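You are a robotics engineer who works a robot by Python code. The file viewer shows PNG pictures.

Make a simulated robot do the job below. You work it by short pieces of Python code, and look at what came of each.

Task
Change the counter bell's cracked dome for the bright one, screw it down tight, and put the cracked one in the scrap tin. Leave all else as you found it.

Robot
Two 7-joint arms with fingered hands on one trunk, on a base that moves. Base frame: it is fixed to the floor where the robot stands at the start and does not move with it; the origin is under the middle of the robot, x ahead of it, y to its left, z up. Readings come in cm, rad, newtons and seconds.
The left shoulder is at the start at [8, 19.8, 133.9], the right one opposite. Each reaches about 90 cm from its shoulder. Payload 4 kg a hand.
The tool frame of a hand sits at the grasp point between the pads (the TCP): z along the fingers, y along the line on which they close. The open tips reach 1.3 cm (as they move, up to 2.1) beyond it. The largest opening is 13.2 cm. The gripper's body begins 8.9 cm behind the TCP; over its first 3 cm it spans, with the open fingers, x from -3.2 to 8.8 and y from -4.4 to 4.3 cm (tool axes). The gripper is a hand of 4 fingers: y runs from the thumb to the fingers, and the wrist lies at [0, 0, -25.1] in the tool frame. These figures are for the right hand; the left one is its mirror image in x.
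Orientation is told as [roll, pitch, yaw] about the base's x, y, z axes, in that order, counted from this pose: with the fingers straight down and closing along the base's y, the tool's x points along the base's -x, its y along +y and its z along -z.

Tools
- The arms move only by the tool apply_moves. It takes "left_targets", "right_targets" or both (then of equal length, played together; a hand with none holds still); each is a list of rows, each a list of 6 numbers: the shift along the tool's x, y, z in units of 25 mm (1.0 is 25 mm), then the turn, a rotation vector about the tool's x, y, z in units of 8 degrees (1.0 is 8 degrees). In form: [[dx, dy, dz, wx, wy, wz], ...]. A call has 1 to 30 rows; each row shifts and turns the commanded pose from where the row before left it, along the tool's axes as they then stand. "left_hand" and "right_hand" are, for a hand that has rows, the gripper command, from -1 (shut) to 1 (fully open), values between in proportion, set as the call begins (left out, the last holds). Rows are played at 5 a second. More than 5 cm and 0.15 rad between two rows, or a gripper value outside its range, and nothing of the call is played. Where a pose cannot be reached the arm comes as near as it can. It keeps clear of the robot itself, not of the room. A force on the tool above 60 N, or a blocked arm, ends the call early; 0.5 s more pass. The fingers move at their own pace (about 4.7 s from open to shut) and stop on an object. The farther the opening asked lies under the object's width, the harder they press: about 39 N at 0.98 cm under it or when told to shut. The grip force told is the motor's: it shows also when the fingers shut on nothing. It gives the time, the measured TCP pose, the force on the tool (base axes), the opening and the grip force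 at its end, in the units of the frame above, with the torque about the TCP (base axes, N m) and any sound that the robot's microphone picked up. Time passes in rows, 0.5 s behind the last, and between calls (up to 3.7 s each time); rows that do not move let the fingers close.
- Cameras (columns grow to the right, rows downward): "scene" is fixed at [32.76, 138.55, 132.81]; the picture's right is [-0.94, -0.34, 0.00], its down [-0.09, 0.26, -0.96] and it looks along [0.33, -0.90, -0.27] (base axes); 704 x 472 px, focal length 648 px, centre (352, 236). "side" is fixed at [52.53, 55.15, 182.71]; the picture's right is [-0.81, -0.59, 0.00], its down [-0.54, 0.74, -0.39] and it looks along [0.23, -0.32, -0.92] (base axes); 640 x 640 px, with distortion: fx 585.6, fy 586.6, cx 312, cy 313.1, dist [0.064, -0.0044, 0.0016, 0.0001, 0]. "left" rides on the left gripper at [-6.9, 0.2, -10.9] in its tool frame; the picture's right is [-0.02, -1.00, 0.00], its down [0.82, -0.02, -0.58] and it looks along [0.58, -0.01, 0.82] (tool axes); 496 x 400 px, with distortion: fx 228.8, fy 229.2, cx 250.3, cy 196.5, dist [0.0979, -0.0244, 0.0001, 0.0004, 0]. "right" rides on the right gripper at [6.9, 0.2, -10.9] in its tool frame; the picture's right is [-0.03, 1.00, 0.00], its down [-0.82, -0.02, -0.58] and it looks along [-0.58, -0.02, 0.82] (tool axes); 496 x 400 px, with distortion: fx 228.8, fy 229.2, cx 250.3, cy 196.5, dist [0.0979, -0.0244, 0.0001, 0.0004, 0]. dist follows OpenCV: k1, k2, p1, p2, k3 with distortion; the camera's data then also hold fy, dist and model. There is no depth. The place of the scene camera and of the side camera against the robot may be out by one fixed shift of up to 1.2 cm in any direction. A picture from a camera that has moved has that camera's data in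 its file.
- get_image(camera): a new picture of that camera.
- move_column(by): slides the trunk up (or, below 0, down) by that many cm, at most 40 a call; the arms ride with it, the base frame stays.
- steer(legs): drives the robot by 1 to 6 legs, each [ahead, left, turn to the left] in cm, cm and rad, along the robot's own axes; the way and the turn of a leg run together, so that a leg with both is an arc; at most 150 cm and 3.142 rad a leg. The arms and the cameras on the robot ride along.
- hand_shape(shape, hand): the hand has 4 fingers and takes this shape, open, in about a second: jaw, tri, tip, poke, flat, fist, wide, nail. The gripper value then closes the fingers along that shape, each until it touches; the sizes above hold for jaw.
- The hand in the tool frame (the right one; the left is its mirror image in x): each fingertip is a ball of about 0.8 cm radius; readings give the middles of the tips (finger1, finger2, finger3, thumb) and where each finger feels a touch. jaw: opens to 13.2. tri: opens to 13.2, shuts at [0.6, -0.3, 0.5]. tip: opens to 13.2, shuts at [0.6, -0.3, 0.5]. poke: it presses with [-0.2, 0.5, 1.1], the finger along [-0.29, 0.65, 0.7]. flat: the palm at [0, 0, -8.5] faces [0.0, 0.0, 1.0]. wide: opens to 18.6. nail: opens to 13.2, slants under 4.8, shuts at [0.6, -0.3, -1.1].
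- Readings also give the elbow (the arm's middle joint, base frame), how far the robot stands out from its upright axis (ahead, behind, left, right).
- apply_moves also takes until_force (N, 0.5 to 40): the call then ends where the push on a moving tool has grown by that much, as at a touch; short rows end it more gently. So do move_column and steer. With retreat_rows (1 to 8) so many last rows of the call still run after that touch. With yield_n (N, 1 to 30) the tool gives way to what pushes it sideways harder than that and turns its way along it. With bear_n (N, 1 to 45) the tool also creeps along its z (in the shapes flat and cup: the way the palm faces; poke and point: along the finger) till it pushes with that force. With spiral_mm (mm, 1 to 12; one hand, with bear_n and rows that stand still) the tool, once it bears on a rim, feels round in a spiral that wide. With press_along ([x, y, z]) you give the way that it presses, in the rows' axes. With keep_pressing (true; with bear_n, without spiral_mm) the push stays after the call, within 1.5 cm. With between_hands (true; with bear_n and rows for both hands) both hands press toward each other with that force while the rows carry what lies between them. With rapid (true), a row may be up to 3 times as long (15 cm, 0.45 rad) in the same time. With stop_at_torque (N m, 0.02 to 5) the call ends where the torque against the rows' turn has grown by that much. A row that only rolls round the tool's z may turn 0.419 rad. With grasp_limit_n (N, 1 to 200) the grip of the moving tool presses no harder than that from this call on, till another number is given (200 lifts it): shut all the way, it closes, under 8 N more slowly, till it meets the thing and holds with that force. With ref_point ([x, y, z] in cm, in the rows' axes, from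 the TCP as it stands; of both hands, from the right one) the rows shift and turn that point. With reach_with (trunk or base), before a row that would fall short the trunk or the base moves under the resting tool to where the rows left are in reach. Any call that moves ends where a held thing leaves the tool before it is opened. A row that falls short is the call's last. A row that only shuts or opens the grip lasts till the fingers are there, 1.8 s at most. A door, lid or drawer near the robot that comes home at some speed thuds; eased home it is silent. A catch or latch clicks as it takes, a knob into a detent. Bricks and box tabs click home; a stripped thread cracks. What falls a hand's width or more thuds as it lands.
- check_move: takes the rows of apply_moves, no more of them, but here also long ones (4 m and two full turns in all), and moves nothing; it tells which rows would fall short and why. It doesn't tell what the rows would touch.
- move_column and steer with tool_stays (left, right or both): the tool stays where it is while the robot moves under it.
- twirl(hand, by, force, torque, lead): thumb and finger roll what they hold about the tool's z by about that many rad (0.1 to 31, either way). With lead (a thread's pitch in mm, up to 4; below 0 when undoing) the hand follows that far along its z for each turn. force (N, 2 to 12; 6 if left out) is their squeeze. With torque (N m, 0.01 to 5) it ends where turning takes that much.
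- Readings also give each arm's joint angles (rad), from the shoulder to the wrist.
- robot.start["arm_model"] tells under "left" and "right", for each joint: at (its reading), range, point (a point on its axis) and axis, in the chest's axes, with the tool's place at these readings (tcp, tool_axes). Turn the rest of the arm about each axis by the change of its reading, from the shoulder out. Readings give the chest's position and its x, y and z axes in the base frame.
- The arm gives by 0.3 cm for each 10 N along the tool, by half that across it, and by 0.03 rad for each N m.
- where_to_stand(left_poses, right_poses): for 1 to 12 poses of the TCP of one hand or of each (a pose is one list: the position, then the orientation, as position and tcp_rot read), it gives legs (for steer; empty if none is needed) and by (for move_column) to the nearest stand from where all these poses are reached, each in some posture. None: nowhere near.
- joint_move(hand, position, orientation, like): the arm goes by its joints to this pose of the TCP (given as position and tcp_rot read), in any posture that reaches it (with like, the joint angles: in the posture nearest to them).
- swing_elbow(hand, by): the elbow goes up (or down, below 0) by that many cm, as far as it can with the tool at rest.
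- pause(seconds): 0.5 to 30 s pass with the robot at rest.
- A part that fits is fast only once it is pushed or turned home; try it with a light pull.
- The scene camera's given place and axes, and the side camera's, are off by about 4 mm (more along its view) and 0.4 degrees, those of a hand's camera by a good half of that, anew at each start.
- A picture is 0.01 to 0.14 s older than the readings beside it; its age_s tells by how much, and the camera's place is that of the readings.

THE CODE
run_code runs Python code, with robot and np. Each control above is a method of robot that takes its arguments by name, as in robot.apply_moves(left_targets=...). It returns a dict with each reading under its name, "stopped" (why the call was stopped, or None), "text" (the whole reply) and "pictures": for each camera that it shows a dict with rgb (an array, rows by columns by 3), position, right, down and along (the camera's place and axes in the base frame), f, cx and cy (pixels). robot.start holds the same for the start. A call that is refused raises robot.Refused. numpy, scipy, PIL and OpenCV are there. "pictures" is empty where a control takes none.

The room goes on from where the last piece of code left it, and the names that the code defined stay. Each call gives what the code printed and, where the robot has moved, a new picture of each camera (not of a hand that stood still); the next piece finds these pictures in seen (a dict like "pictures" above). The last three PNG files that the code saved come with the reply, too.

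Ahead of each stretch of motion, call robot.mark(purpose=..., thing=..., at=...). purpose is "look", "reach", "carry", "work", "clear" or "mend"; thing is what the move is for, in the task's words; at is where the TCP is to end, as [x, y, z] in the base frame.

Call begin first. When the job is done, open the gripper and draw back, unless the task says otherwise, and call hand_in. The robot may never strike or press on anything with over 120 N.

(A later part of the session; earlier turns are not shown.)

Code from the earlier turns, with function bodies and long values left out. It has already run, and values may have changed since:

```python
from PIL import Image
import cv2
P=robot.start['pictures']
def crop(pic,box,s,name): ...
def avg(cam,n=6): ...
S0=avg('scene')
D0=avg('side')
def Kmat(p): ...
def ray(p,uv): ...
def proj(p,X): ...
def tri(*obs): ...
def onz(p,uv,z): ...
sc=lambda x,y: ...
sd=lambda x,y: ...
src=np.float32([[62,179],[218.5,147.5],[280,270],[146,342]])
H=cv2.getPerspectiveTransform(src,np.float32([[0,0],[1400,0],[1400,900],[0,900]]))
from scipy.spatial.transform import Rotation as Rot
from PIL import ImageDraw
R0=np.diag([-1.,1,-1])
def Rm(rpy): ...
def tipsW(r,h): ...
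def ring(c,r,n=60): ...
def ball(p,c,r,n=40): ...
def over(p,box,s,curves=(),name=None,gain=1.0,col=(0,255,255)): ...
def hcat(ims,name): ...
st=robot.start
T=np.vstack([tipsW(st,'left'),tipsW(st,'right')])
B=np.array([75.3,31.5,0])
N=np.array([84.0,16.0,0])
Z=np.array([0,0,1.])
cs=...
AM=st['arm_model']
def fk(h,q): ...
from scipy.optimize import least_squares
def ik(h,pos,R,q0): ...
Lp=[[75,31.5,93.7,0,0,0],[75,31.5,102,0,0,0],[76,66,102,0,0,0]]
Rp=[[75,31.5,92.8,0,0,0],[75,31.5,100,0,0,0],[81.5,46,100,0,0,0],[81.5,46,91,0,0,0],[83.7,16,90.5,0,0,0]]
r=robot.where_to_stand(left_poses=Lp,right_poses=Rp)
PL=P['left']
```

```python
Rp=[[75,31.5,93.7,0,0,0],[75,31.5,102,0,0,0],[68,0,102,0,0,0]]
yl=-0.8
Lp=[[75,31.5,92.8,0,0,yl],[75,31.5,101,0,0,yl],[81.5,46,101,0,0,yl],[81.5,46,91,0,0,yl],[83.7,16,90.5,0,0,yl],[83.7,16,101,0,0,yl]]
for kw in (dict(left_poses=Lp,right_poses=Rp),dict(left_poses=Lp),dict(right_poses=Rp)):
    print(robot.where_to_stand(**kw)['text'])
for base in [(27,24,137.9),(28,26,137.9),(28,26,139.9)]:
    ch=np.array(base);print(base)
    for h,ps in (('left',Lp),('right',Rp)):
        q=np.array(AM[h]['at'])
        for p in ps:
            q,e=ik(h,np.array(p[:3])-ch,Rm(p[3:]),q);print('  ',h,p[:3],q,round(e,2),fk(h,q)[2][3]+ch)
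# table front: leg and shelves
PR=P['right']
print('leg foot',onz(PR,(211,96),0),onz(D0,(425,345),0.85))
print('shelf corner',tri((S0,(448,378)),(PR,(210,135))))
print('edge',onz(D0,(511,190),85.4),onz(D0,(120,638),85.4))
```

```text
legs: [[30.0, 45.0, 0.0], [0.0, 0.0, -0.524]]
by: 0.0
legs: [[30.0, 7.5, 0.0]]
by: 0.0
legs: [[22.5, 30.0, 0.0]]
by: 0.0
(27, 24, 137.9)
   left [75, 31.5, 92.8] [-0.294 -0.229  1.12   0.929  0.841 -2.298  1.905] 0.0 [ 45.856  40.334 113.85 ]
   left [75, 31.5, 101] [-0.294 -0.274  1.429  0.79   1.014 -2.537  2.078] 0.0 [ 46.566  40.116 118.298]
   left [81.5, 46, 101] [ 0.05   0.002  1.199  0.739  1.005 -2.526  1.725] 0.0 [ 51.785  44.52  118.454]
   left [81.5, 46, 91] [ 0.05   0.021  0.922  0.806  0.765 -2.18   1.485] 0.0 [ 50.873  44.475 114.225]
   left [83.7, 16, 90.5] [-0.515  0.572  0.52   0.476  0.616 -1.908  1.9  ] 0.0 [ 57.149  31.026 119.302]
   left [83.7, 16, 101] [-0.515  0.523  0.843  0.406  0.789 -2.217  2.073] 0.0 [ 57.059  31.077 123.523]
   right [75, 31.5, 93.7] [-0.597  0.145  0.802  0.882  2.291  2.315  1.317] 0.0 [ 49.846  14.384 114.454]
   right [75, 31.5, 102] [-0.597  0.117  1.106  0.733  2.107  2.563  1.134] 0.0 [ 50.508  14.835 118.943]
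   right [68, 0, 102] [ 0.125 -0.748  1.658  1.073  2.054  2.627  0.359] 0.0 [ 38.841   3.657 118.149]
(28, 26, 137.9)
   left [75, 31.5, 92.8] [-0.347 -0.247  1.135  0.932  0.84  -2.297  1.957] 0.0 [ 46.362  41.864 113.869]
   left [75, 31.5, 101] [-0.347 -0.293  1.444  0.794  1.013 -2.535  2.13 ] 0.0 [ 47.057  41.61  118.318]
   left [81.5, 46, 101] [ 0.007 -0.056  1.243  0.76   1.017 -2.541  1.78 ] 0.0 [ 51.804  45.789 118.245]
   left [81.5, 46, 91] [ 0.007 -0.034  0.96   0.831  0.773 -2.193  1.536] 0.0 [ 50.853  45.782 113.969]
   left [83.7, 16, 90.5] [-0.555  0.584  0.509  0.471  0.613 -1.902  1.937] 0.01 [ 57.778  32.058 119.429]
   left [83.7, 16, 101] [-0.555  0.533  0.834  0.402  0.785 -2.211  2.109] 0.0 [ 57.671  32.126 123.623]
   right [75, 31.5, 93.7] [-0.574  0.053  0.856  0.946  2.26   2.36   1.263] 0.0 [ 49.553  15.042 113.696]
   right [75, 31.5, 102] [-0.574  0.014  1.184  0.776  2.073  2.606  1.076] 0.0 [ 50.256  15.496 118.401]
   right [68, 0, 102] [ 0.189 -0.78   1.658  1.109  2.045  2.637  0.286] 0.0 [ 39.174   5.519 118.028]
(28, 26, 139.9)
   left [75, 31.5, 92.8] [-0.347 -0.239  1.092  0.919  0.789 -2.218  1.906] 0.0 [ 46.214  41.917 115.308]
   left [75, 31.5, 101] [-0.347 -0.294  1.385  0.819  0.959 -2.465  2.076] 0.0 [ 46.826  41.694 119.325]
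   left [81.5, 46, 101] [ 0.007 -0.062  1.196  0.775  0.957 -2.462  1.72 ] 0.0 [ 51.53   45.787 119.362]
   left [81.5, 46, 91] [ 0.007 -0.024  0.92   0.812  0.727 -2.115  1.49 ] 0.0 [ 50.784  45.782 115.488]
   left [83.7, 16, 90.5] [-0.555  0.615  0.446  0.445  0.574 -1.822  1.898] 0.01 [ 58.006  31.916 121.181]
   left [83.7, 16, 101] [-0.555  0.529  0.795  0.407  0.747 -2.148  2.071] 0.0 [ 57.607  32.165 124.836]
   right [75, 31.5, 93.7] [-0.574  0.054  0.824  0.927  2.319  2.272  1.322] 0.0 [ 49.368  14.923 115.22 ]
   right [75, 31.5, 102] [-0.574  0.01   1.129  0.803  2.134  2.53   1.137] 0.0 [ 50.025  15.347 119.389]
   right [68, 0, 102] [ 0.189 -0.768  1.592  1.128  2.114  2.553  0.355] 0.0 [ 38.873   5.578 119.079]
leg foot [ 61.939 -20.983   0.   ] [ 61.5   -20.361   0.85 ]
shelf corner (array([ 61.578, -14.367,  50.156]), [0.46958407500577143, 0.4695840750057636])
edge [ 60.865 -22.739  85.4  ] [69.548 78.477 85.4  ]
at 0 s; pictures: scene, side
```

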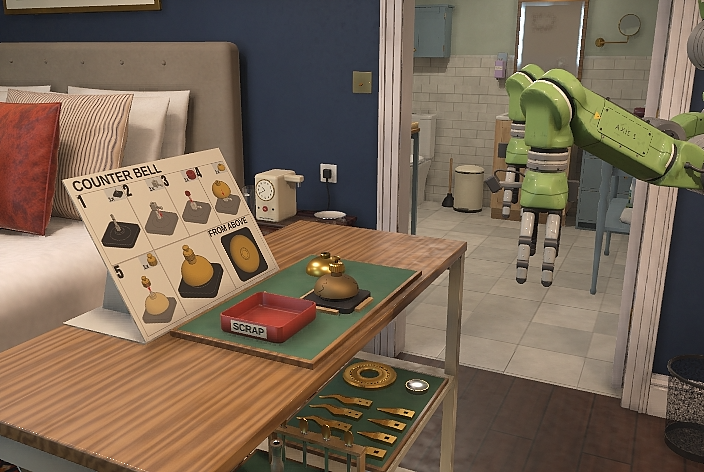

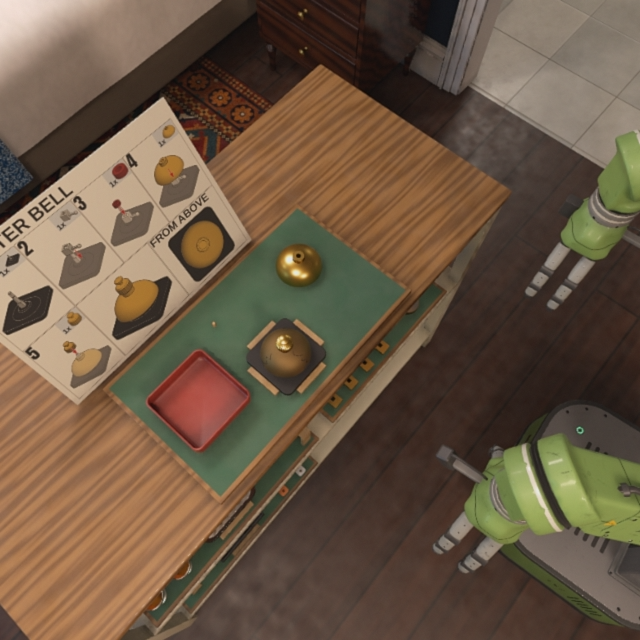

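```python
def show(r,hs=('left','right')):
    for l in r['text'].split('\n'):
        if any(l.startswith(o+'_') for o in ('left','right') if o not in hs): continue
        if l.startswith(('stands out','chest axes','trunk travel')): continue
        print(l)
robot.mark(purpose='reach',thing="the counter bell's cap nut",at=[73,23.5,103.8])
r=robot.move_column(by=4)
print(r['stopped'],r['right_position'],r['left_position'])
r=robot.steer(legs=[[27.2,26.4,0]])
show(r); last=r
```

```text
None [45.97, -3.03, 103.72] [38.37, 36.52, 103.76]
time_s: 4.1
left_position: [65.32, 63.08, 103.64]
left_tcp_rot: [-0.003, 0.004, -0.002]
left_ft_force: [0.2, -0.1, -0.4]
left_wrist_torque: [-0.01, 0.0, 0.02]
left_opening: 13.19
left_grasp_force: 0.1
left_shape: jaw
left_fingertips: [[-1.87, 7.44, 0.53], [1.71, 7.36, 0.53], [1.79, -7.4, 0.51], [-1.83, -7.34, 0.54]]
left_joint angles: [0.506, -0.674, 1.681, 1.028, 1.206, -2.766, 2.272]
left_elbow: [39.54, 48.89, 118.7]
right_position: [72.87, 23.3, 103.78]
right_tcp_rot: [-0.002, 0.002, -0.001]
right_ft_force: [-1.0, 0.3, 0.0]
right_wrist_torque: [0.01, -0.03, 0.04]
right_opening: 13.19
right_grasp_force: 0.1
right_shape: jaw
right_fingertips: [[1.76, 7.4, 0.5], [-1.83, 7.38, 0.47], [-1.81, -7.34, 0.51], [1.78, -7.47, 0.49]]
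right_joint angles: [-0.417, -0.255, 1.408, 0.908, 1.843, 2.862, 0.691]
right_elbow: [46.22, 11.55, 117.77]
robot x, y, heading: [26.7, 26.18, -0.003]
chest position: [27.21, 26.6, 137.66]
at 4 s; pictures: scene, right, left, side
```

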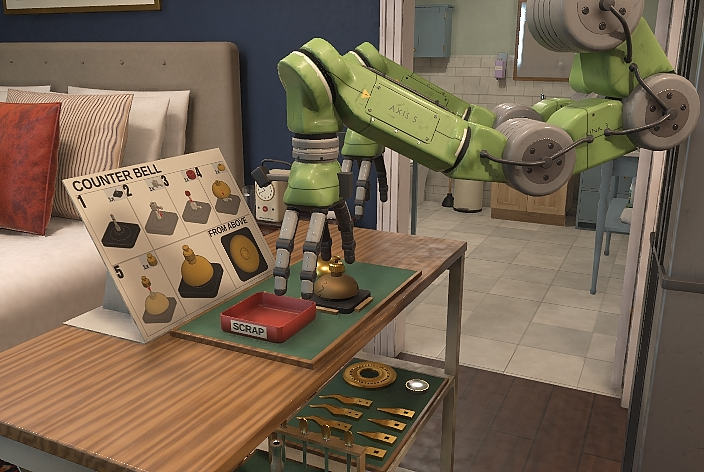

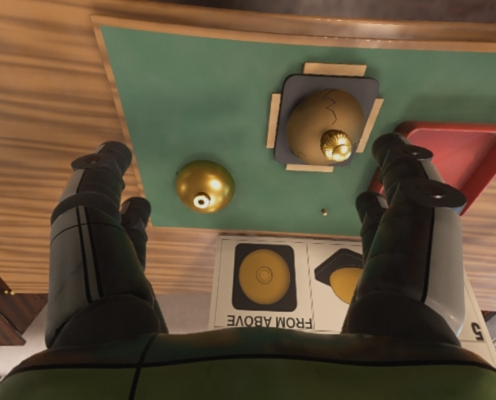

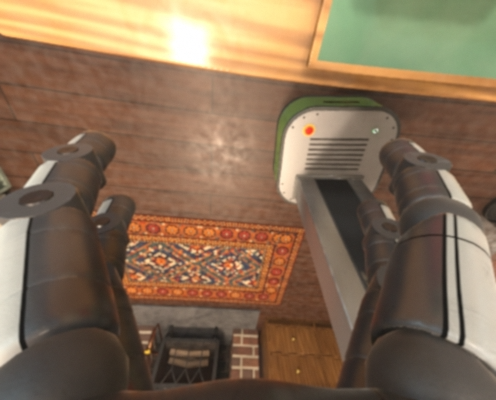

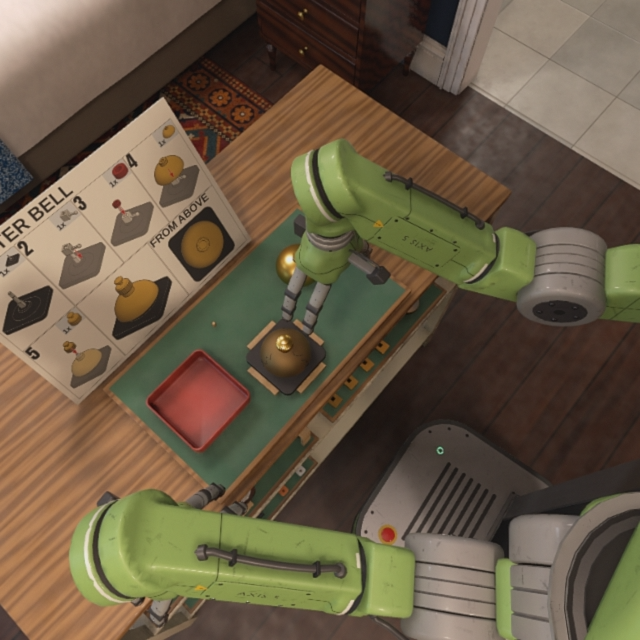

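```python
Rj=seen['right'];Sj=seen['scene'];Dj=seen['side'];Lj=seen['left'];rj=last
r=robot.hand_shape(shape='tip',hand='right');show(r,['right']);last=r
R1=avg('right',3);S1=avg('scene',3);D1=avg('side',3)
r1=robot.get_image(camera='right');print(r1.keys())
print({a:b for a,b in R1.items() if a!='rgb'})
B=np.array([75.0,31.5,-.85]);N=np.array([83.7,16.0,-.85])
cs=[ring(B+Z*z,r) for z,r in [(96.1,.7),(94.7,1.3),(93.4,1.3),(89.3,4.25)]]+[ring(N+Z*z,r) for z,r in [(91.3,1),(87.1,4.25)]]
over(R1,(160,50,400,240),5,cs,'a.png')
over(R1,(0,0,496,400),2.5,[ball(R1,t,.8) for t in tipsW(last,'right')],'b.png',gain=1.6)
```

```text
time_s: 5.0
right_position: [72.49, 23.28, 103.85]
right_tcp_rot: [-0.002, 0.002, -0.001]
right_ft_force: [-0.3, -0.3, -0.1]
right_wrist_torque: [-0.02, -0.01, -0.01]
right_opening: 13.19
right_grasp_force: 0.0
right_shape: tip
right_fingertips: [[1.76, 7.4, 0.5], [-1.83, 7.38, 0.47], [-1.81, -7.34, 0.51], [1.78, -7.47, 0.49]]
right_joint angles: [-0.417, -0.257, 1.408, 0.909, 1.843, 2.862, 0.691]
right_elbow: [46.22, 11.55, 117.77]
robot x, y, heading: [26.69, 26.17, -0.003]
chest position: [26.98, 26.35, 137.65]
right std 2.7373484802393255
scene std 0.5355285967183262
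side std 0.5377684078540621
dict_keys(['stopped', 'text', 'taken', 'pictures'])
{'position': array([ 65.5 ,  23.49, 114.62]), 'right': array([ 0.026,  1.   , -0.   ]), 'down': array([ 0.816, -0.021,  0.578]), 'along': array([ 0.578, -0.015, -0.816]), 'f': 228.8, 'cx': 250.3, 'cy': 196.5, 'fy': 229.2, 'dist': array([ 0.098, -0.024,  0.   ,  0.   ,  0.   ]), 'model': 'radial', 'age_s': 0.031}
at 5 s; pictures: scene, side, a.png, b.png
```

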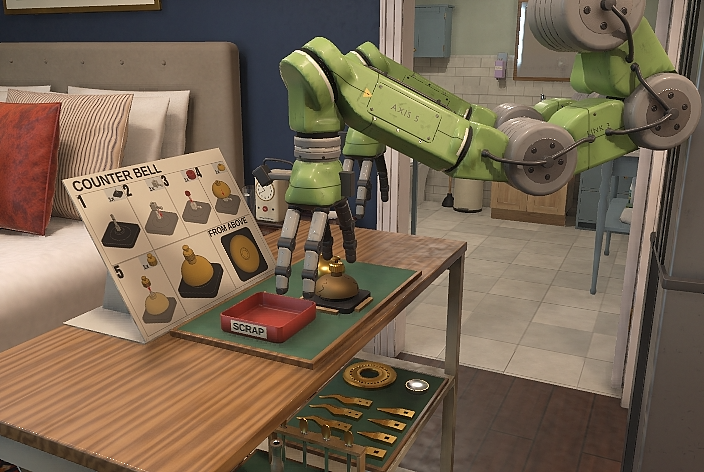

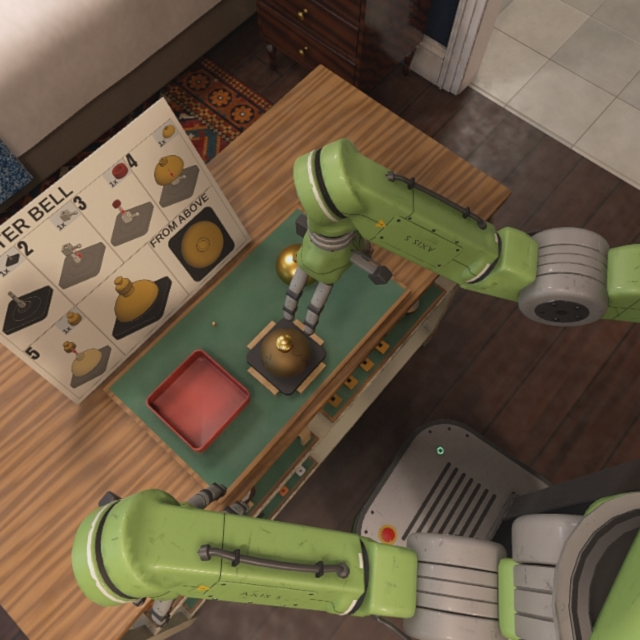

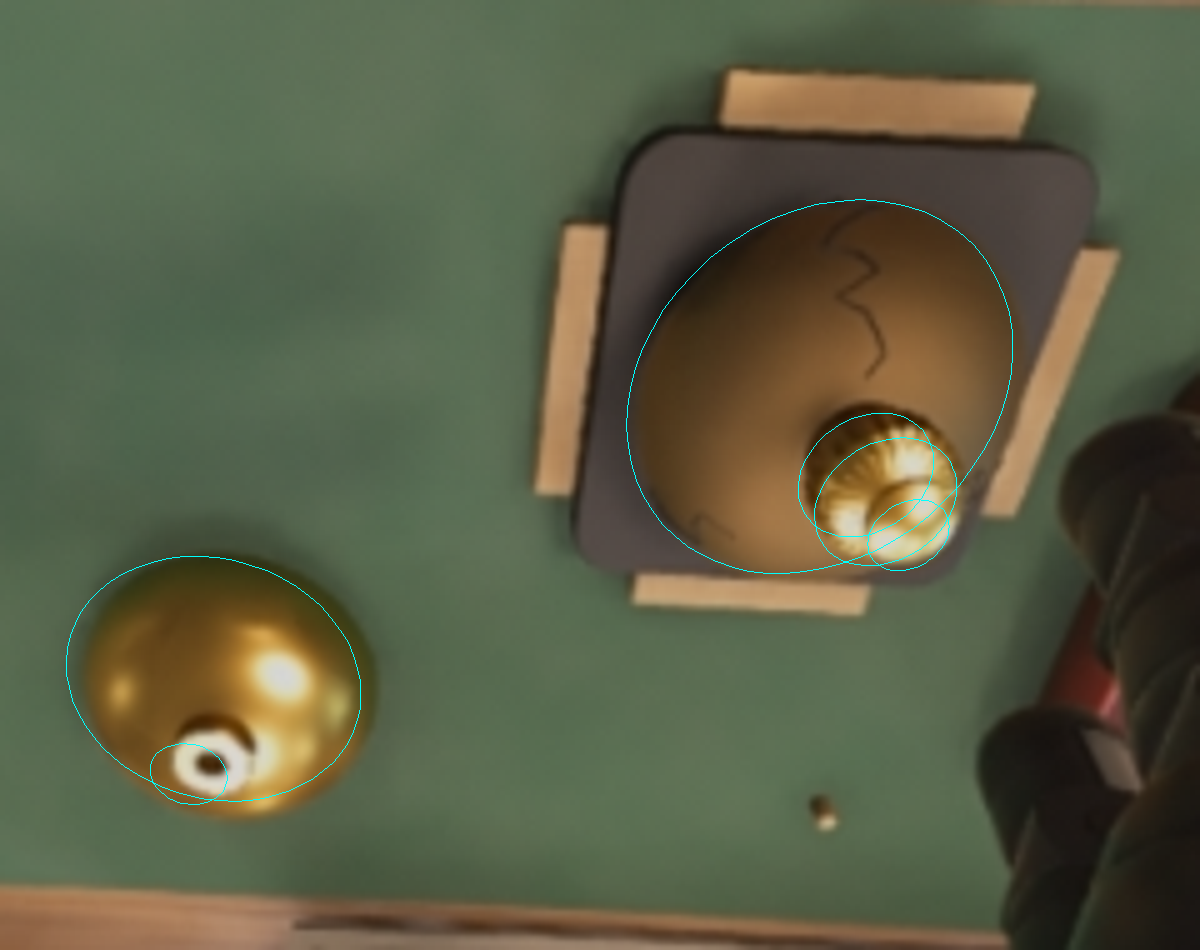

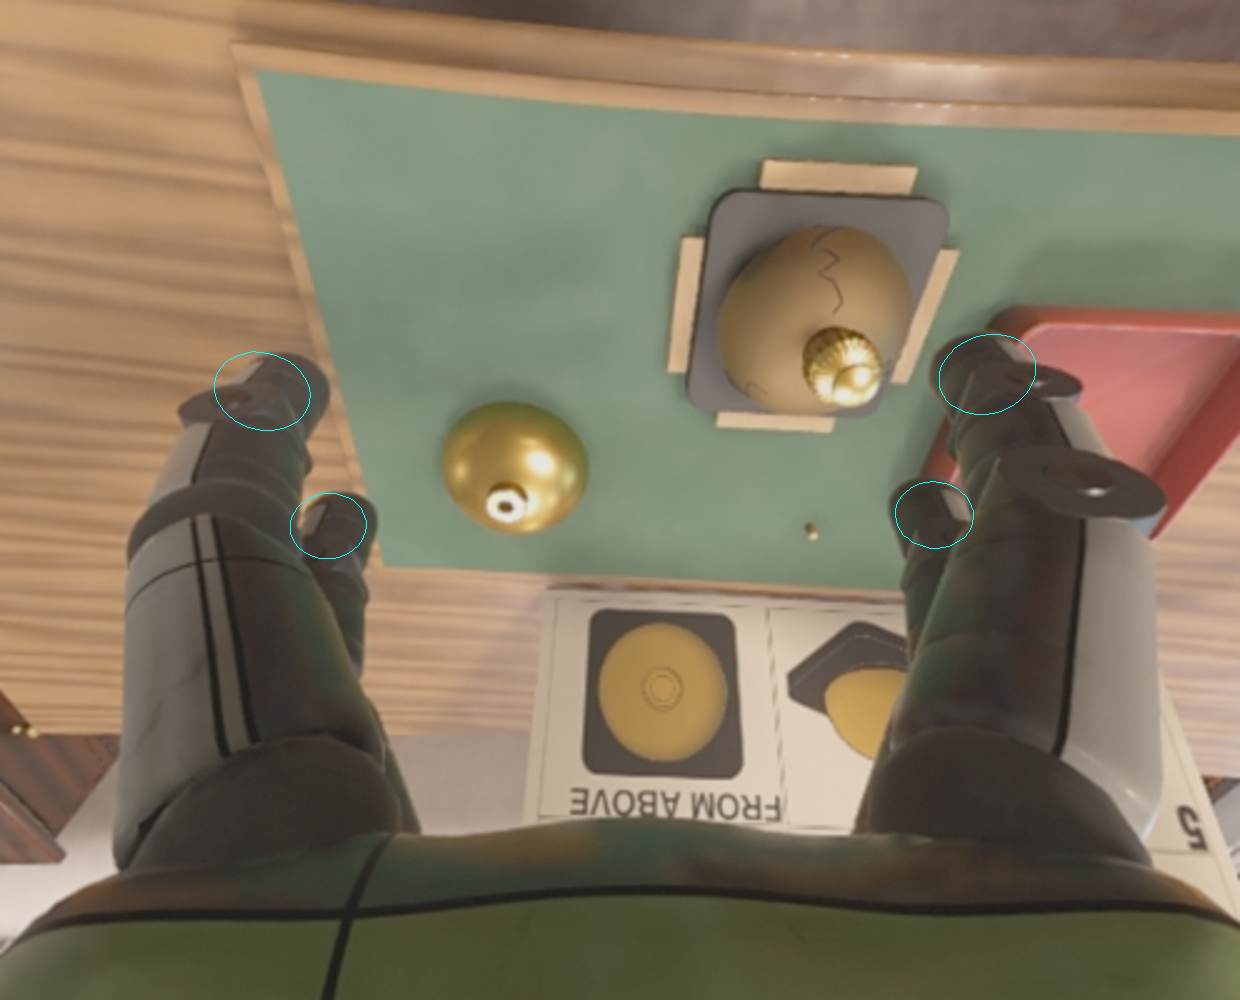

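```python
from scipy.interpolate import PchipInterpolator
from scipy.spatial.transform import Slerp
def pose(r,h): return np.array(r[h+'_position'],float),Rm(r[h+'_tcp_rot'])
def rows_from(p0,Ra,ps,Rs):
    rows=[];p=p0;R=Ra
    for q,Q in zip(ps,Rs):
        rows.append(list(np.r_[R.T@(q-p)/2.5,np.degrees(Rot.from_matrix(R.T@Q).as_rotvec())/8].astype(float)));p=q;R=Q
    return rows
def rounded(pts,rad):
    pts=[np.array(p,float) for p in pts];out=[pts[0]]
    for a,b,c in zip(pts,pts[1:],pts[2:]):
        la,lc=np.linalg.norm(a-b),np.linalg.norm(c-b)
        A=b+(a-b)/la*min(rad,la*.5);C=b+(c-b)/lc*min(rad,lc*.5)
        out+=[(1-t)**2*A+2*t*(1-t)*b+t*t*C for t in np.linspace(0,1,12)]
    return np.array(out+[pts[-1]])
def path(r,h,way,rpy=None,n=10,rad=3,rot=(0,1),ease=True):
    p0,Ra=pose(r,h);Rb=Ra if rpy is None else Rm(rpy)
    pl=rounded([p0]+list(way),rad);s=np.r_[0,np.cumsum(np.linalg.norm(np.diff(pl,axis=0),axis=1)+1e-9)]
    t=np.arange(1,n+1)/n;u=(0.35*t+0.65*(.5-.5*np.cos(np.pi*t))) if ease else t
    ps=np.c_[[np.interp(u*s[-1],s,pl[:,k]) for k in range(3)]].T
    sl=Slerp([0,1],Rot.from_matrix([Ra,Rb]));Rs=sl(np.clip((u-rot[0])/(rot[1]-rot[0]),0,1)).as_matrix()
    return rows_from(p0,Ra,ps,Rs)
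g=lambda w: 2*w/13.2-1
tgt=[75.45,31.9,97.8]
robot.mark(purpose='reach',thing="the counter bell's cap nut",at=tgt)
r=robot.apply_moves(right_targets=path(last,'right',[[75.45,31.9,101],tgt],[0,0,0],n=13),right_hand=g(4.4));last=r;show(r,['right']);r2=r
R2=avg('right',3);S2=avg('scene',3);D2=avg('side',3)
B=np.array([74.85,31.6,-.85])
cs=[ring(B+Z*z,r) for z,r in [(96.1,.7),(94.7,1.3),(93.4,1.3),(89.3,4.25)]]
T=tipsW(last,'right')
over(R2,(110,40,390,300),4,cs+[ball(R2,t,.8) for t in T],'a.png',gain=1.4)
over(S2,(295,200,385,315),9,cs+[ball(S2,t,.8) for t in T],'b.png',gain=1.3)
over(D2,(235,290,335,400),9,cs+[ball(D2,t,.8) for t in T],'c.png',gain=1.3)
```

```text
time_s: 8.6
right_position: [75.62, 31.7, 97.83]
right_tcp_rot: [-0.002, 0.001, -0.001]
right_ft_force: [-1.0, 0.4, 0.7]
right_wrist_torque: [0.01, -0.03, -0.03]
right_opening: 4.25
right_grasp_force: 0.0
right_shape: tip
right_fingertips: [[1.81, 3.0, 0.61], [-1.86, 3.06, 0.65], [-1.82, -2.95, 0.53], [1.77, -3.02, 0.48]]
right_joint angles: [-0.555, 0.065, 1.049, 0.785, 2.203, 2.436, 1.187]
right_elbow: [49.65, 15.84, 116.79]
right joints allow a turn about the tool's z of: [2.094, -4.363]
robot x, y, heading: [26.69, 26.17, -0.003]
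chest position: [27.02, 26.4, 137.64]
right std 1.7225796684832293
scene std 0.5357638993499042
side std 0.5371053885370746
at 9 s; pictures: scene, right, side, a.png, b.png, c.png
```

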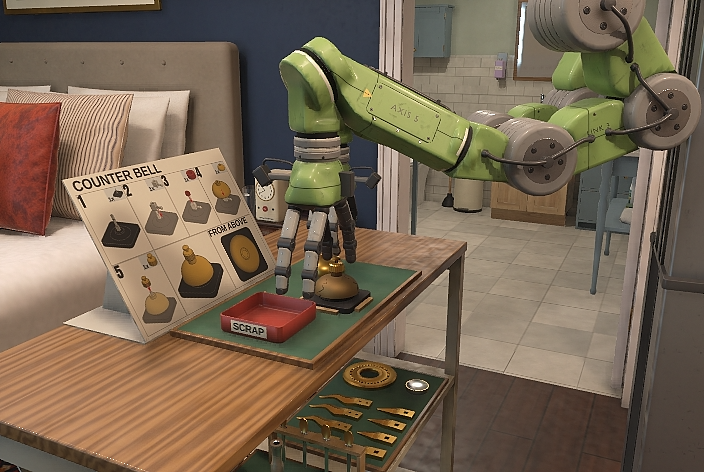

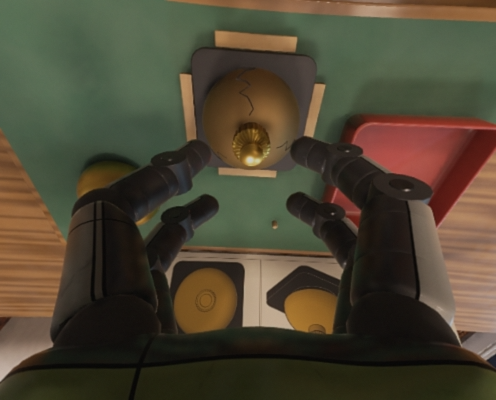

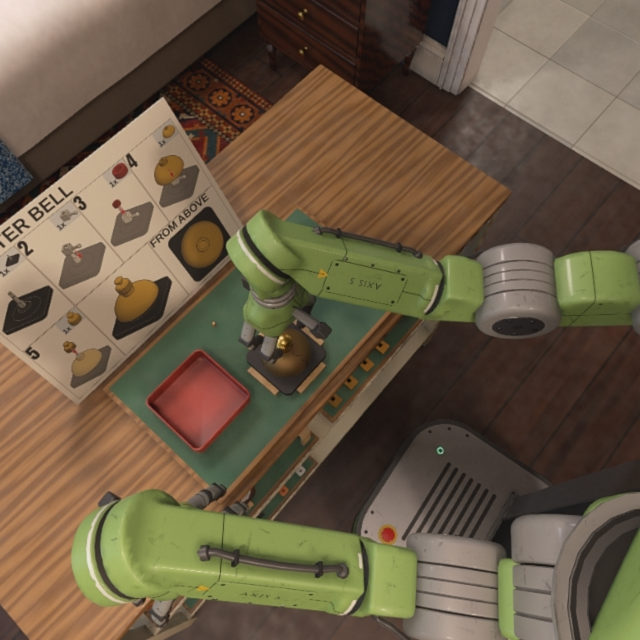

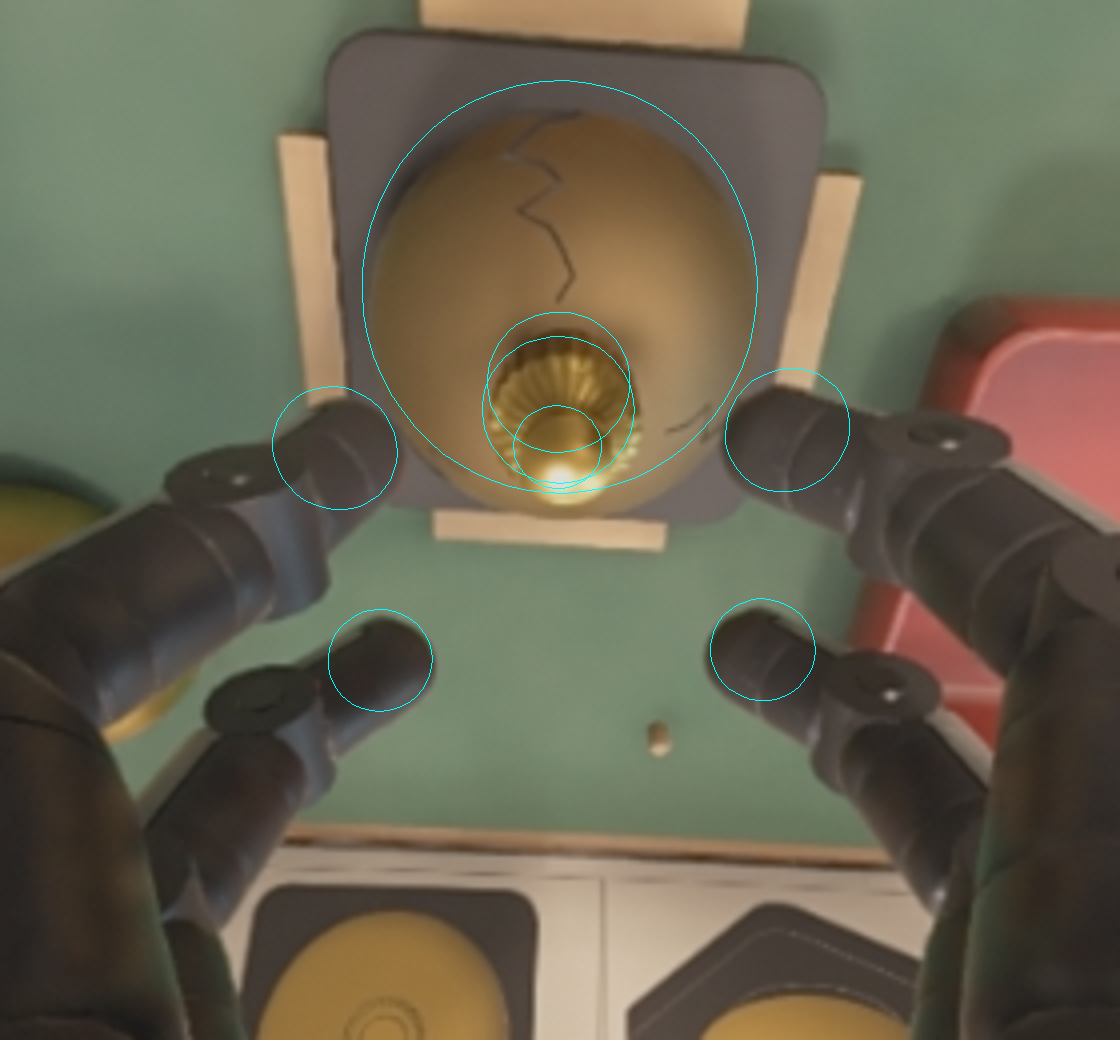

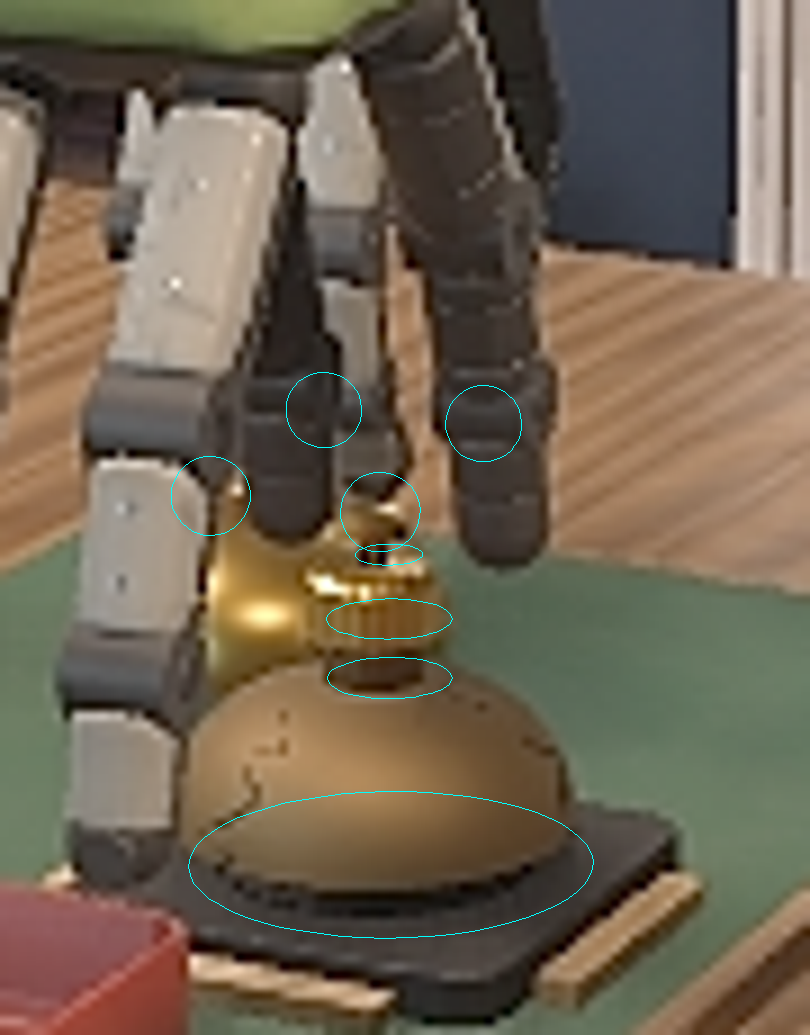

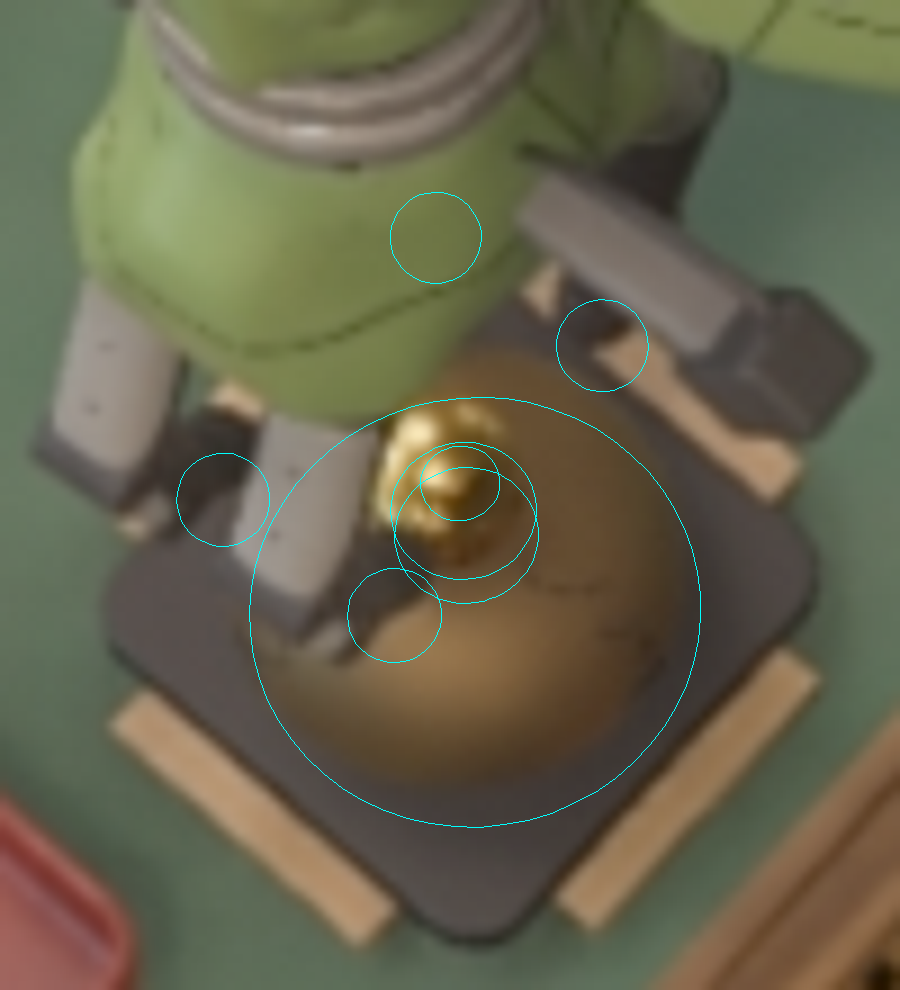

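```python
def cp(box,s): return lambda x,y:(box[0]+x/s-.5,box[1]+y/s-.5)
over(R2,(170,20,340,190),7,[],'a.png',gain=1.4)
over(D0,(238,310,334,402),12,[],'b.png',gain=1.2)
hcat([over(R2,(222,112,282,182),12,[],gain=1.4),over(R1,(310,120,365,175),12,[],gain=1.2)],'c.png')
```

```text
at 9 s; pictures: a.png, b.png, c.png
```

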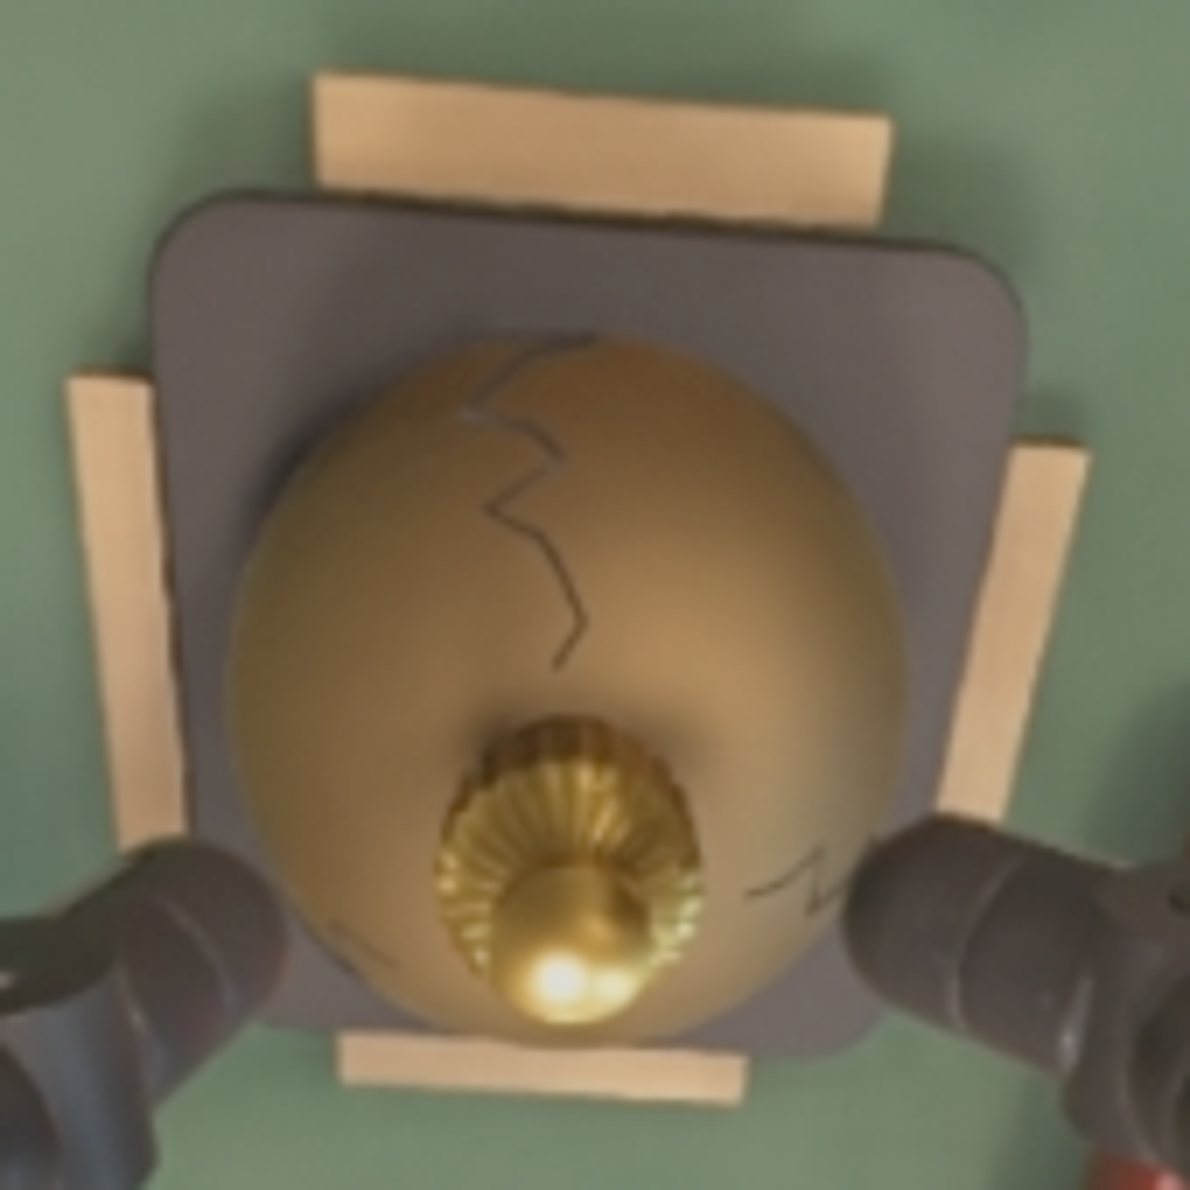

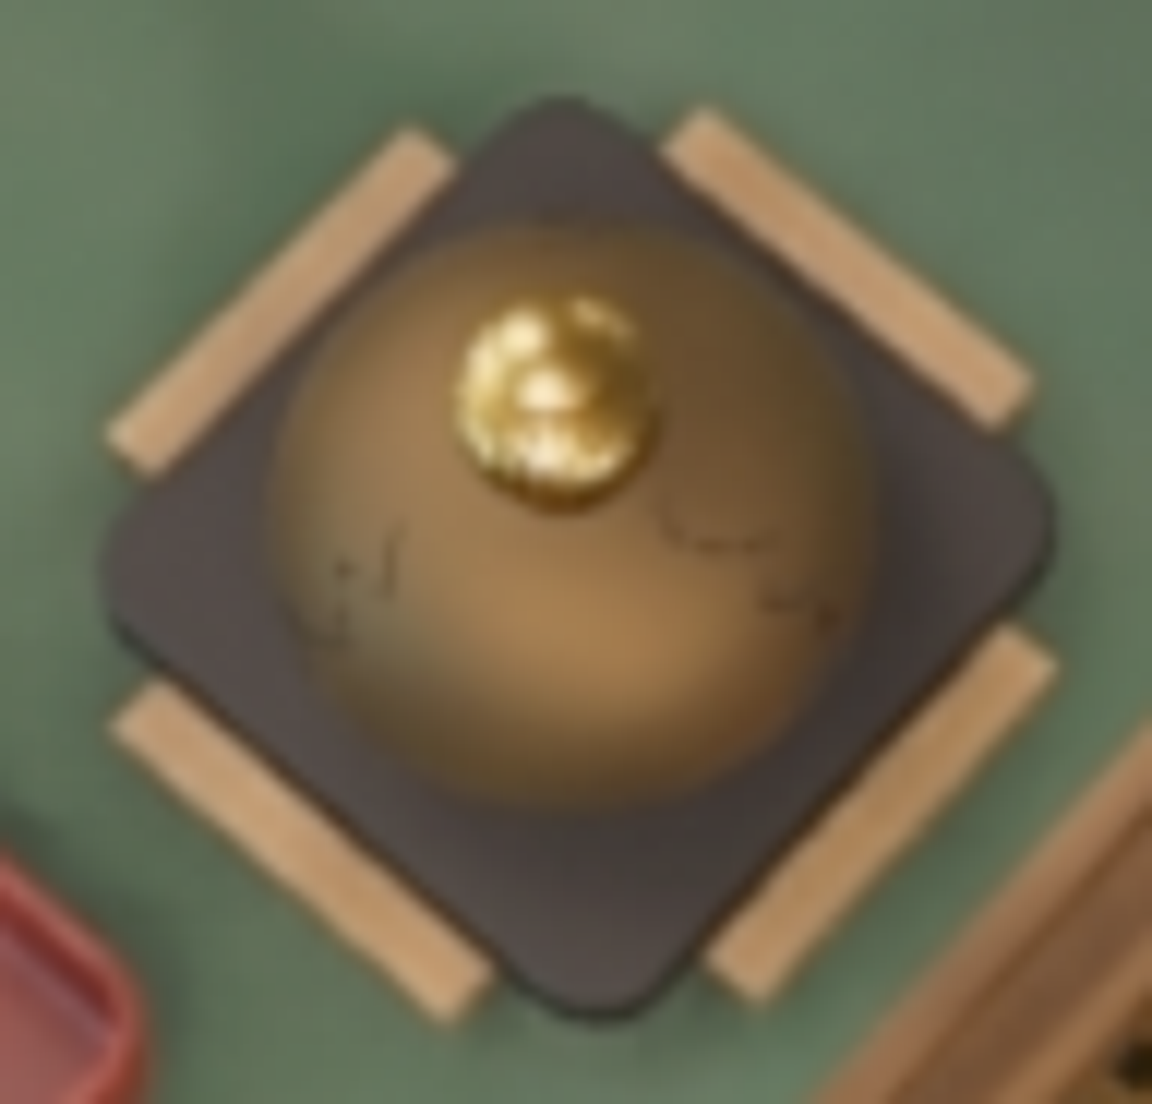

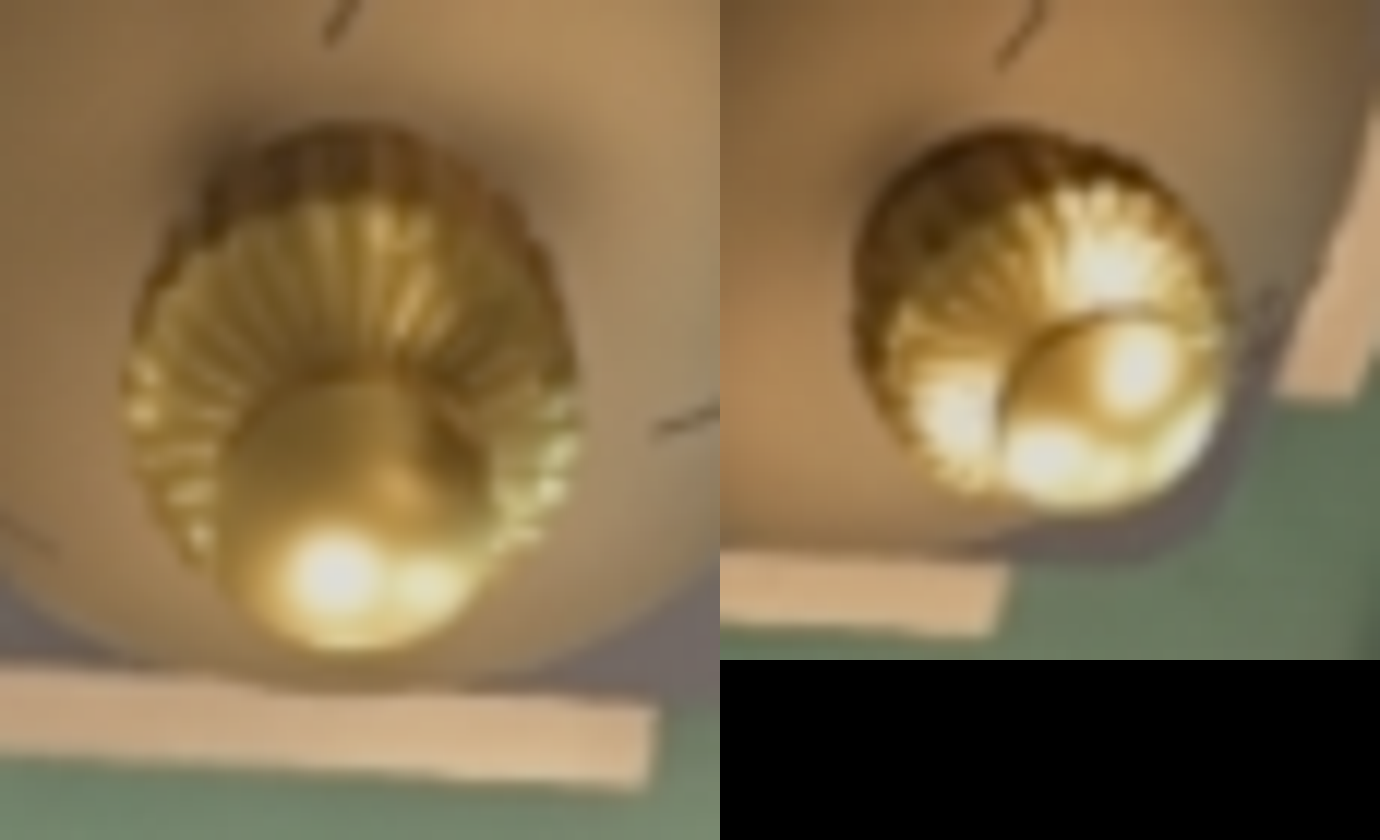

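```python
def adj(p,d):
    q=dict(p);Rr=Rot.from_rotvec(d[3:]).as_matrix()
    q['position']=np.array(p['position'])+d[:3]
    for k in('right','down','along'):q[k]=Rr@np.array(p[k])
    return q
c1=cp((160,50),5);c2=cp((170,20),7);c2b=cp((110,40),4);cd=cp((238,310),12);c1f=cp((0,0),2.5);cs6=cp((200,240),6)
OBS={
 'R1':(R1,dict(nm=c1(728,69),np_=c1(1036,84),mn=c1(564,225),mf=c1(534,493),pn=c1(1119,250),pf=c1(1016,517),fm=c1(631,603),fp=c1(866,614),peg=c1(826,822),hole=c1(212,763),btn=cp((310,120),12)(1112-720,413),m1=c1f(257,70),m2=c1f(383,566))),
 'R2':(R2,dict(nm=c2(313,72),np_=c2(893,119),mn=c2(66,376),pn=c2(1090,450),fm=c2(339,1082),fp=c2(742,1103),peg=c2b(659,746),btn=cp((222,112),12)(354,514))),
 'D':(D0,dict(nm=cd(1060,660),np_=cd(756,1004),mn=cd(1038,378),mf=cd(706,102),pn=cd(448,1020),pf=cd(105,720),fm=cd(412,122),fp=cd(102,432),peg=sd(142,588),hole=sd(651,184),btn=cd(552,368),m1=(404.5,291.5),m2=(297,208.5))),
 'S':(S0,dict(hole=sc(442,146),btn=sc(530,180),peg=cs6(390,311),m1=cs6(1300,186),m2=cs6(668,88),nm=sc(826,503),np_=sc(714,592),pn=sc(542,611))),
}
names=sorted({k for _,o in OBS.values() for k in o})
X0={k:tri(*[(p,o[k]) for p,o in OBS.values() if k in o])[0] for k in names}
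cams=list(OBS)
def res(x,ret=False):
    X={k:x[3*i:3*i+3] for i,k in enumerate(names)};d=x[3*len(names):].reshape(-1,6);out=[];CC={}
    mount=d[4];sh=d[5]
    for j,c in enumerate(cams):
        p,o=OBS[c];hand=c[0]=='R'
        q=adj(p,d[j]+(mount if hand else sh));CC[c]=q
        for k,uv in o.items(): out+=list((proj(q,X[k])[0]-uv)/.4)
        out+=list(d[j]/(np.r_[[.1]*3,[.002]*3] if hand else np.r_[[.35]*3,[.005]*3]))
    out+=list(mount/np.r_[[.06]*3,[.003]*3])+list(sh/np.r_[[.6]*3,[1e-4]*3])
    zs=np.array([X[k][2] for k in('nm','np_','mn','mf','pn','pf','fm','fp')]);out+=list((zs-zs.mean())/.02)+[(X['m1'][2]-X['m2'][2])/.02]
    return (X,d,CC) if ret else np.array(out)
s=least_squares(res,np.r_[np.concatenate([X0[k] for k in names]),np.zeros(36)],loss='soft_l1',x_scale='jac')
X,dd,CC=res(s.x,True);print(np.sqrt(np.mean(s.fun**2)),np.abs(s.fun).max());print(dd)
for k in names:print(k,X[k])
print('nest centre',np.mean([X[k] for k in('nm','np_','mn','mf','pn','pf','fm','fp')],0))
B=np.r_[X['btn'][:2],X['btn'][2]-96.0]
cs=[ring(B+Z*z,r) for z,r in [(96.0,.72),(94.7,1.3),(93.4,1.3),(89.3,4.2)]]
hcat([over(CC['R2'],(192,55,312,182),6,cs,gain=1.4),over(CC['R1'],(280,80,370,175),7,cs,gain=1.2)],'a.png')
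T=tipsW(last,'right')+dd[1][:3];S2a=adj(S2,dd[3]+dd[5])
hcat([over(CC['S'],(305,245,370,315),11,cs),over(S2a,(305,245,370,315),11,[ball(S2a,t,.8) for t in T])],'b.png')
```

```text
0.5783659822035883 2.3550390964337
[[ 0.107 -0.044  0.032  0.001 -0.001 -0.001]
 [-0.11   0.035 -0.016 -0.001  0.     0.001]
 [ 0.041  0.044 -0.115  0.     0.003  0.001]
 [-0.028  0.042 -0.069  0.     0.004  0.001]
 [-0.    -0.003  0.005  0.001 -0.001 -0.001]
 [ 0.039  0.275 -1.05   0.     0.     0.   ]]
btn [75.236 31.774 94.602]
fm [81.216 27.93  86.606]
fp [81.796 34.355 86.606]
hole [83.918 16.417 89.941]
m1 [65.529  9.099 85.829]
m2 [91.581  6.495 85.829]
mf [77.883 25.182 86.606]
mn [71.522 25.778 86.605]
nm [68.743 29.1   86.601]
np_ [69.331 35.473 86.6  ]
peg [89.032 34.412 86.822]
pf [79.069 37.678 86.605]
pn [72.643 38.202 86.608]
nest centre [75.275 31.712 86.605]
at 9 s; pictures: a.png, b.png
```

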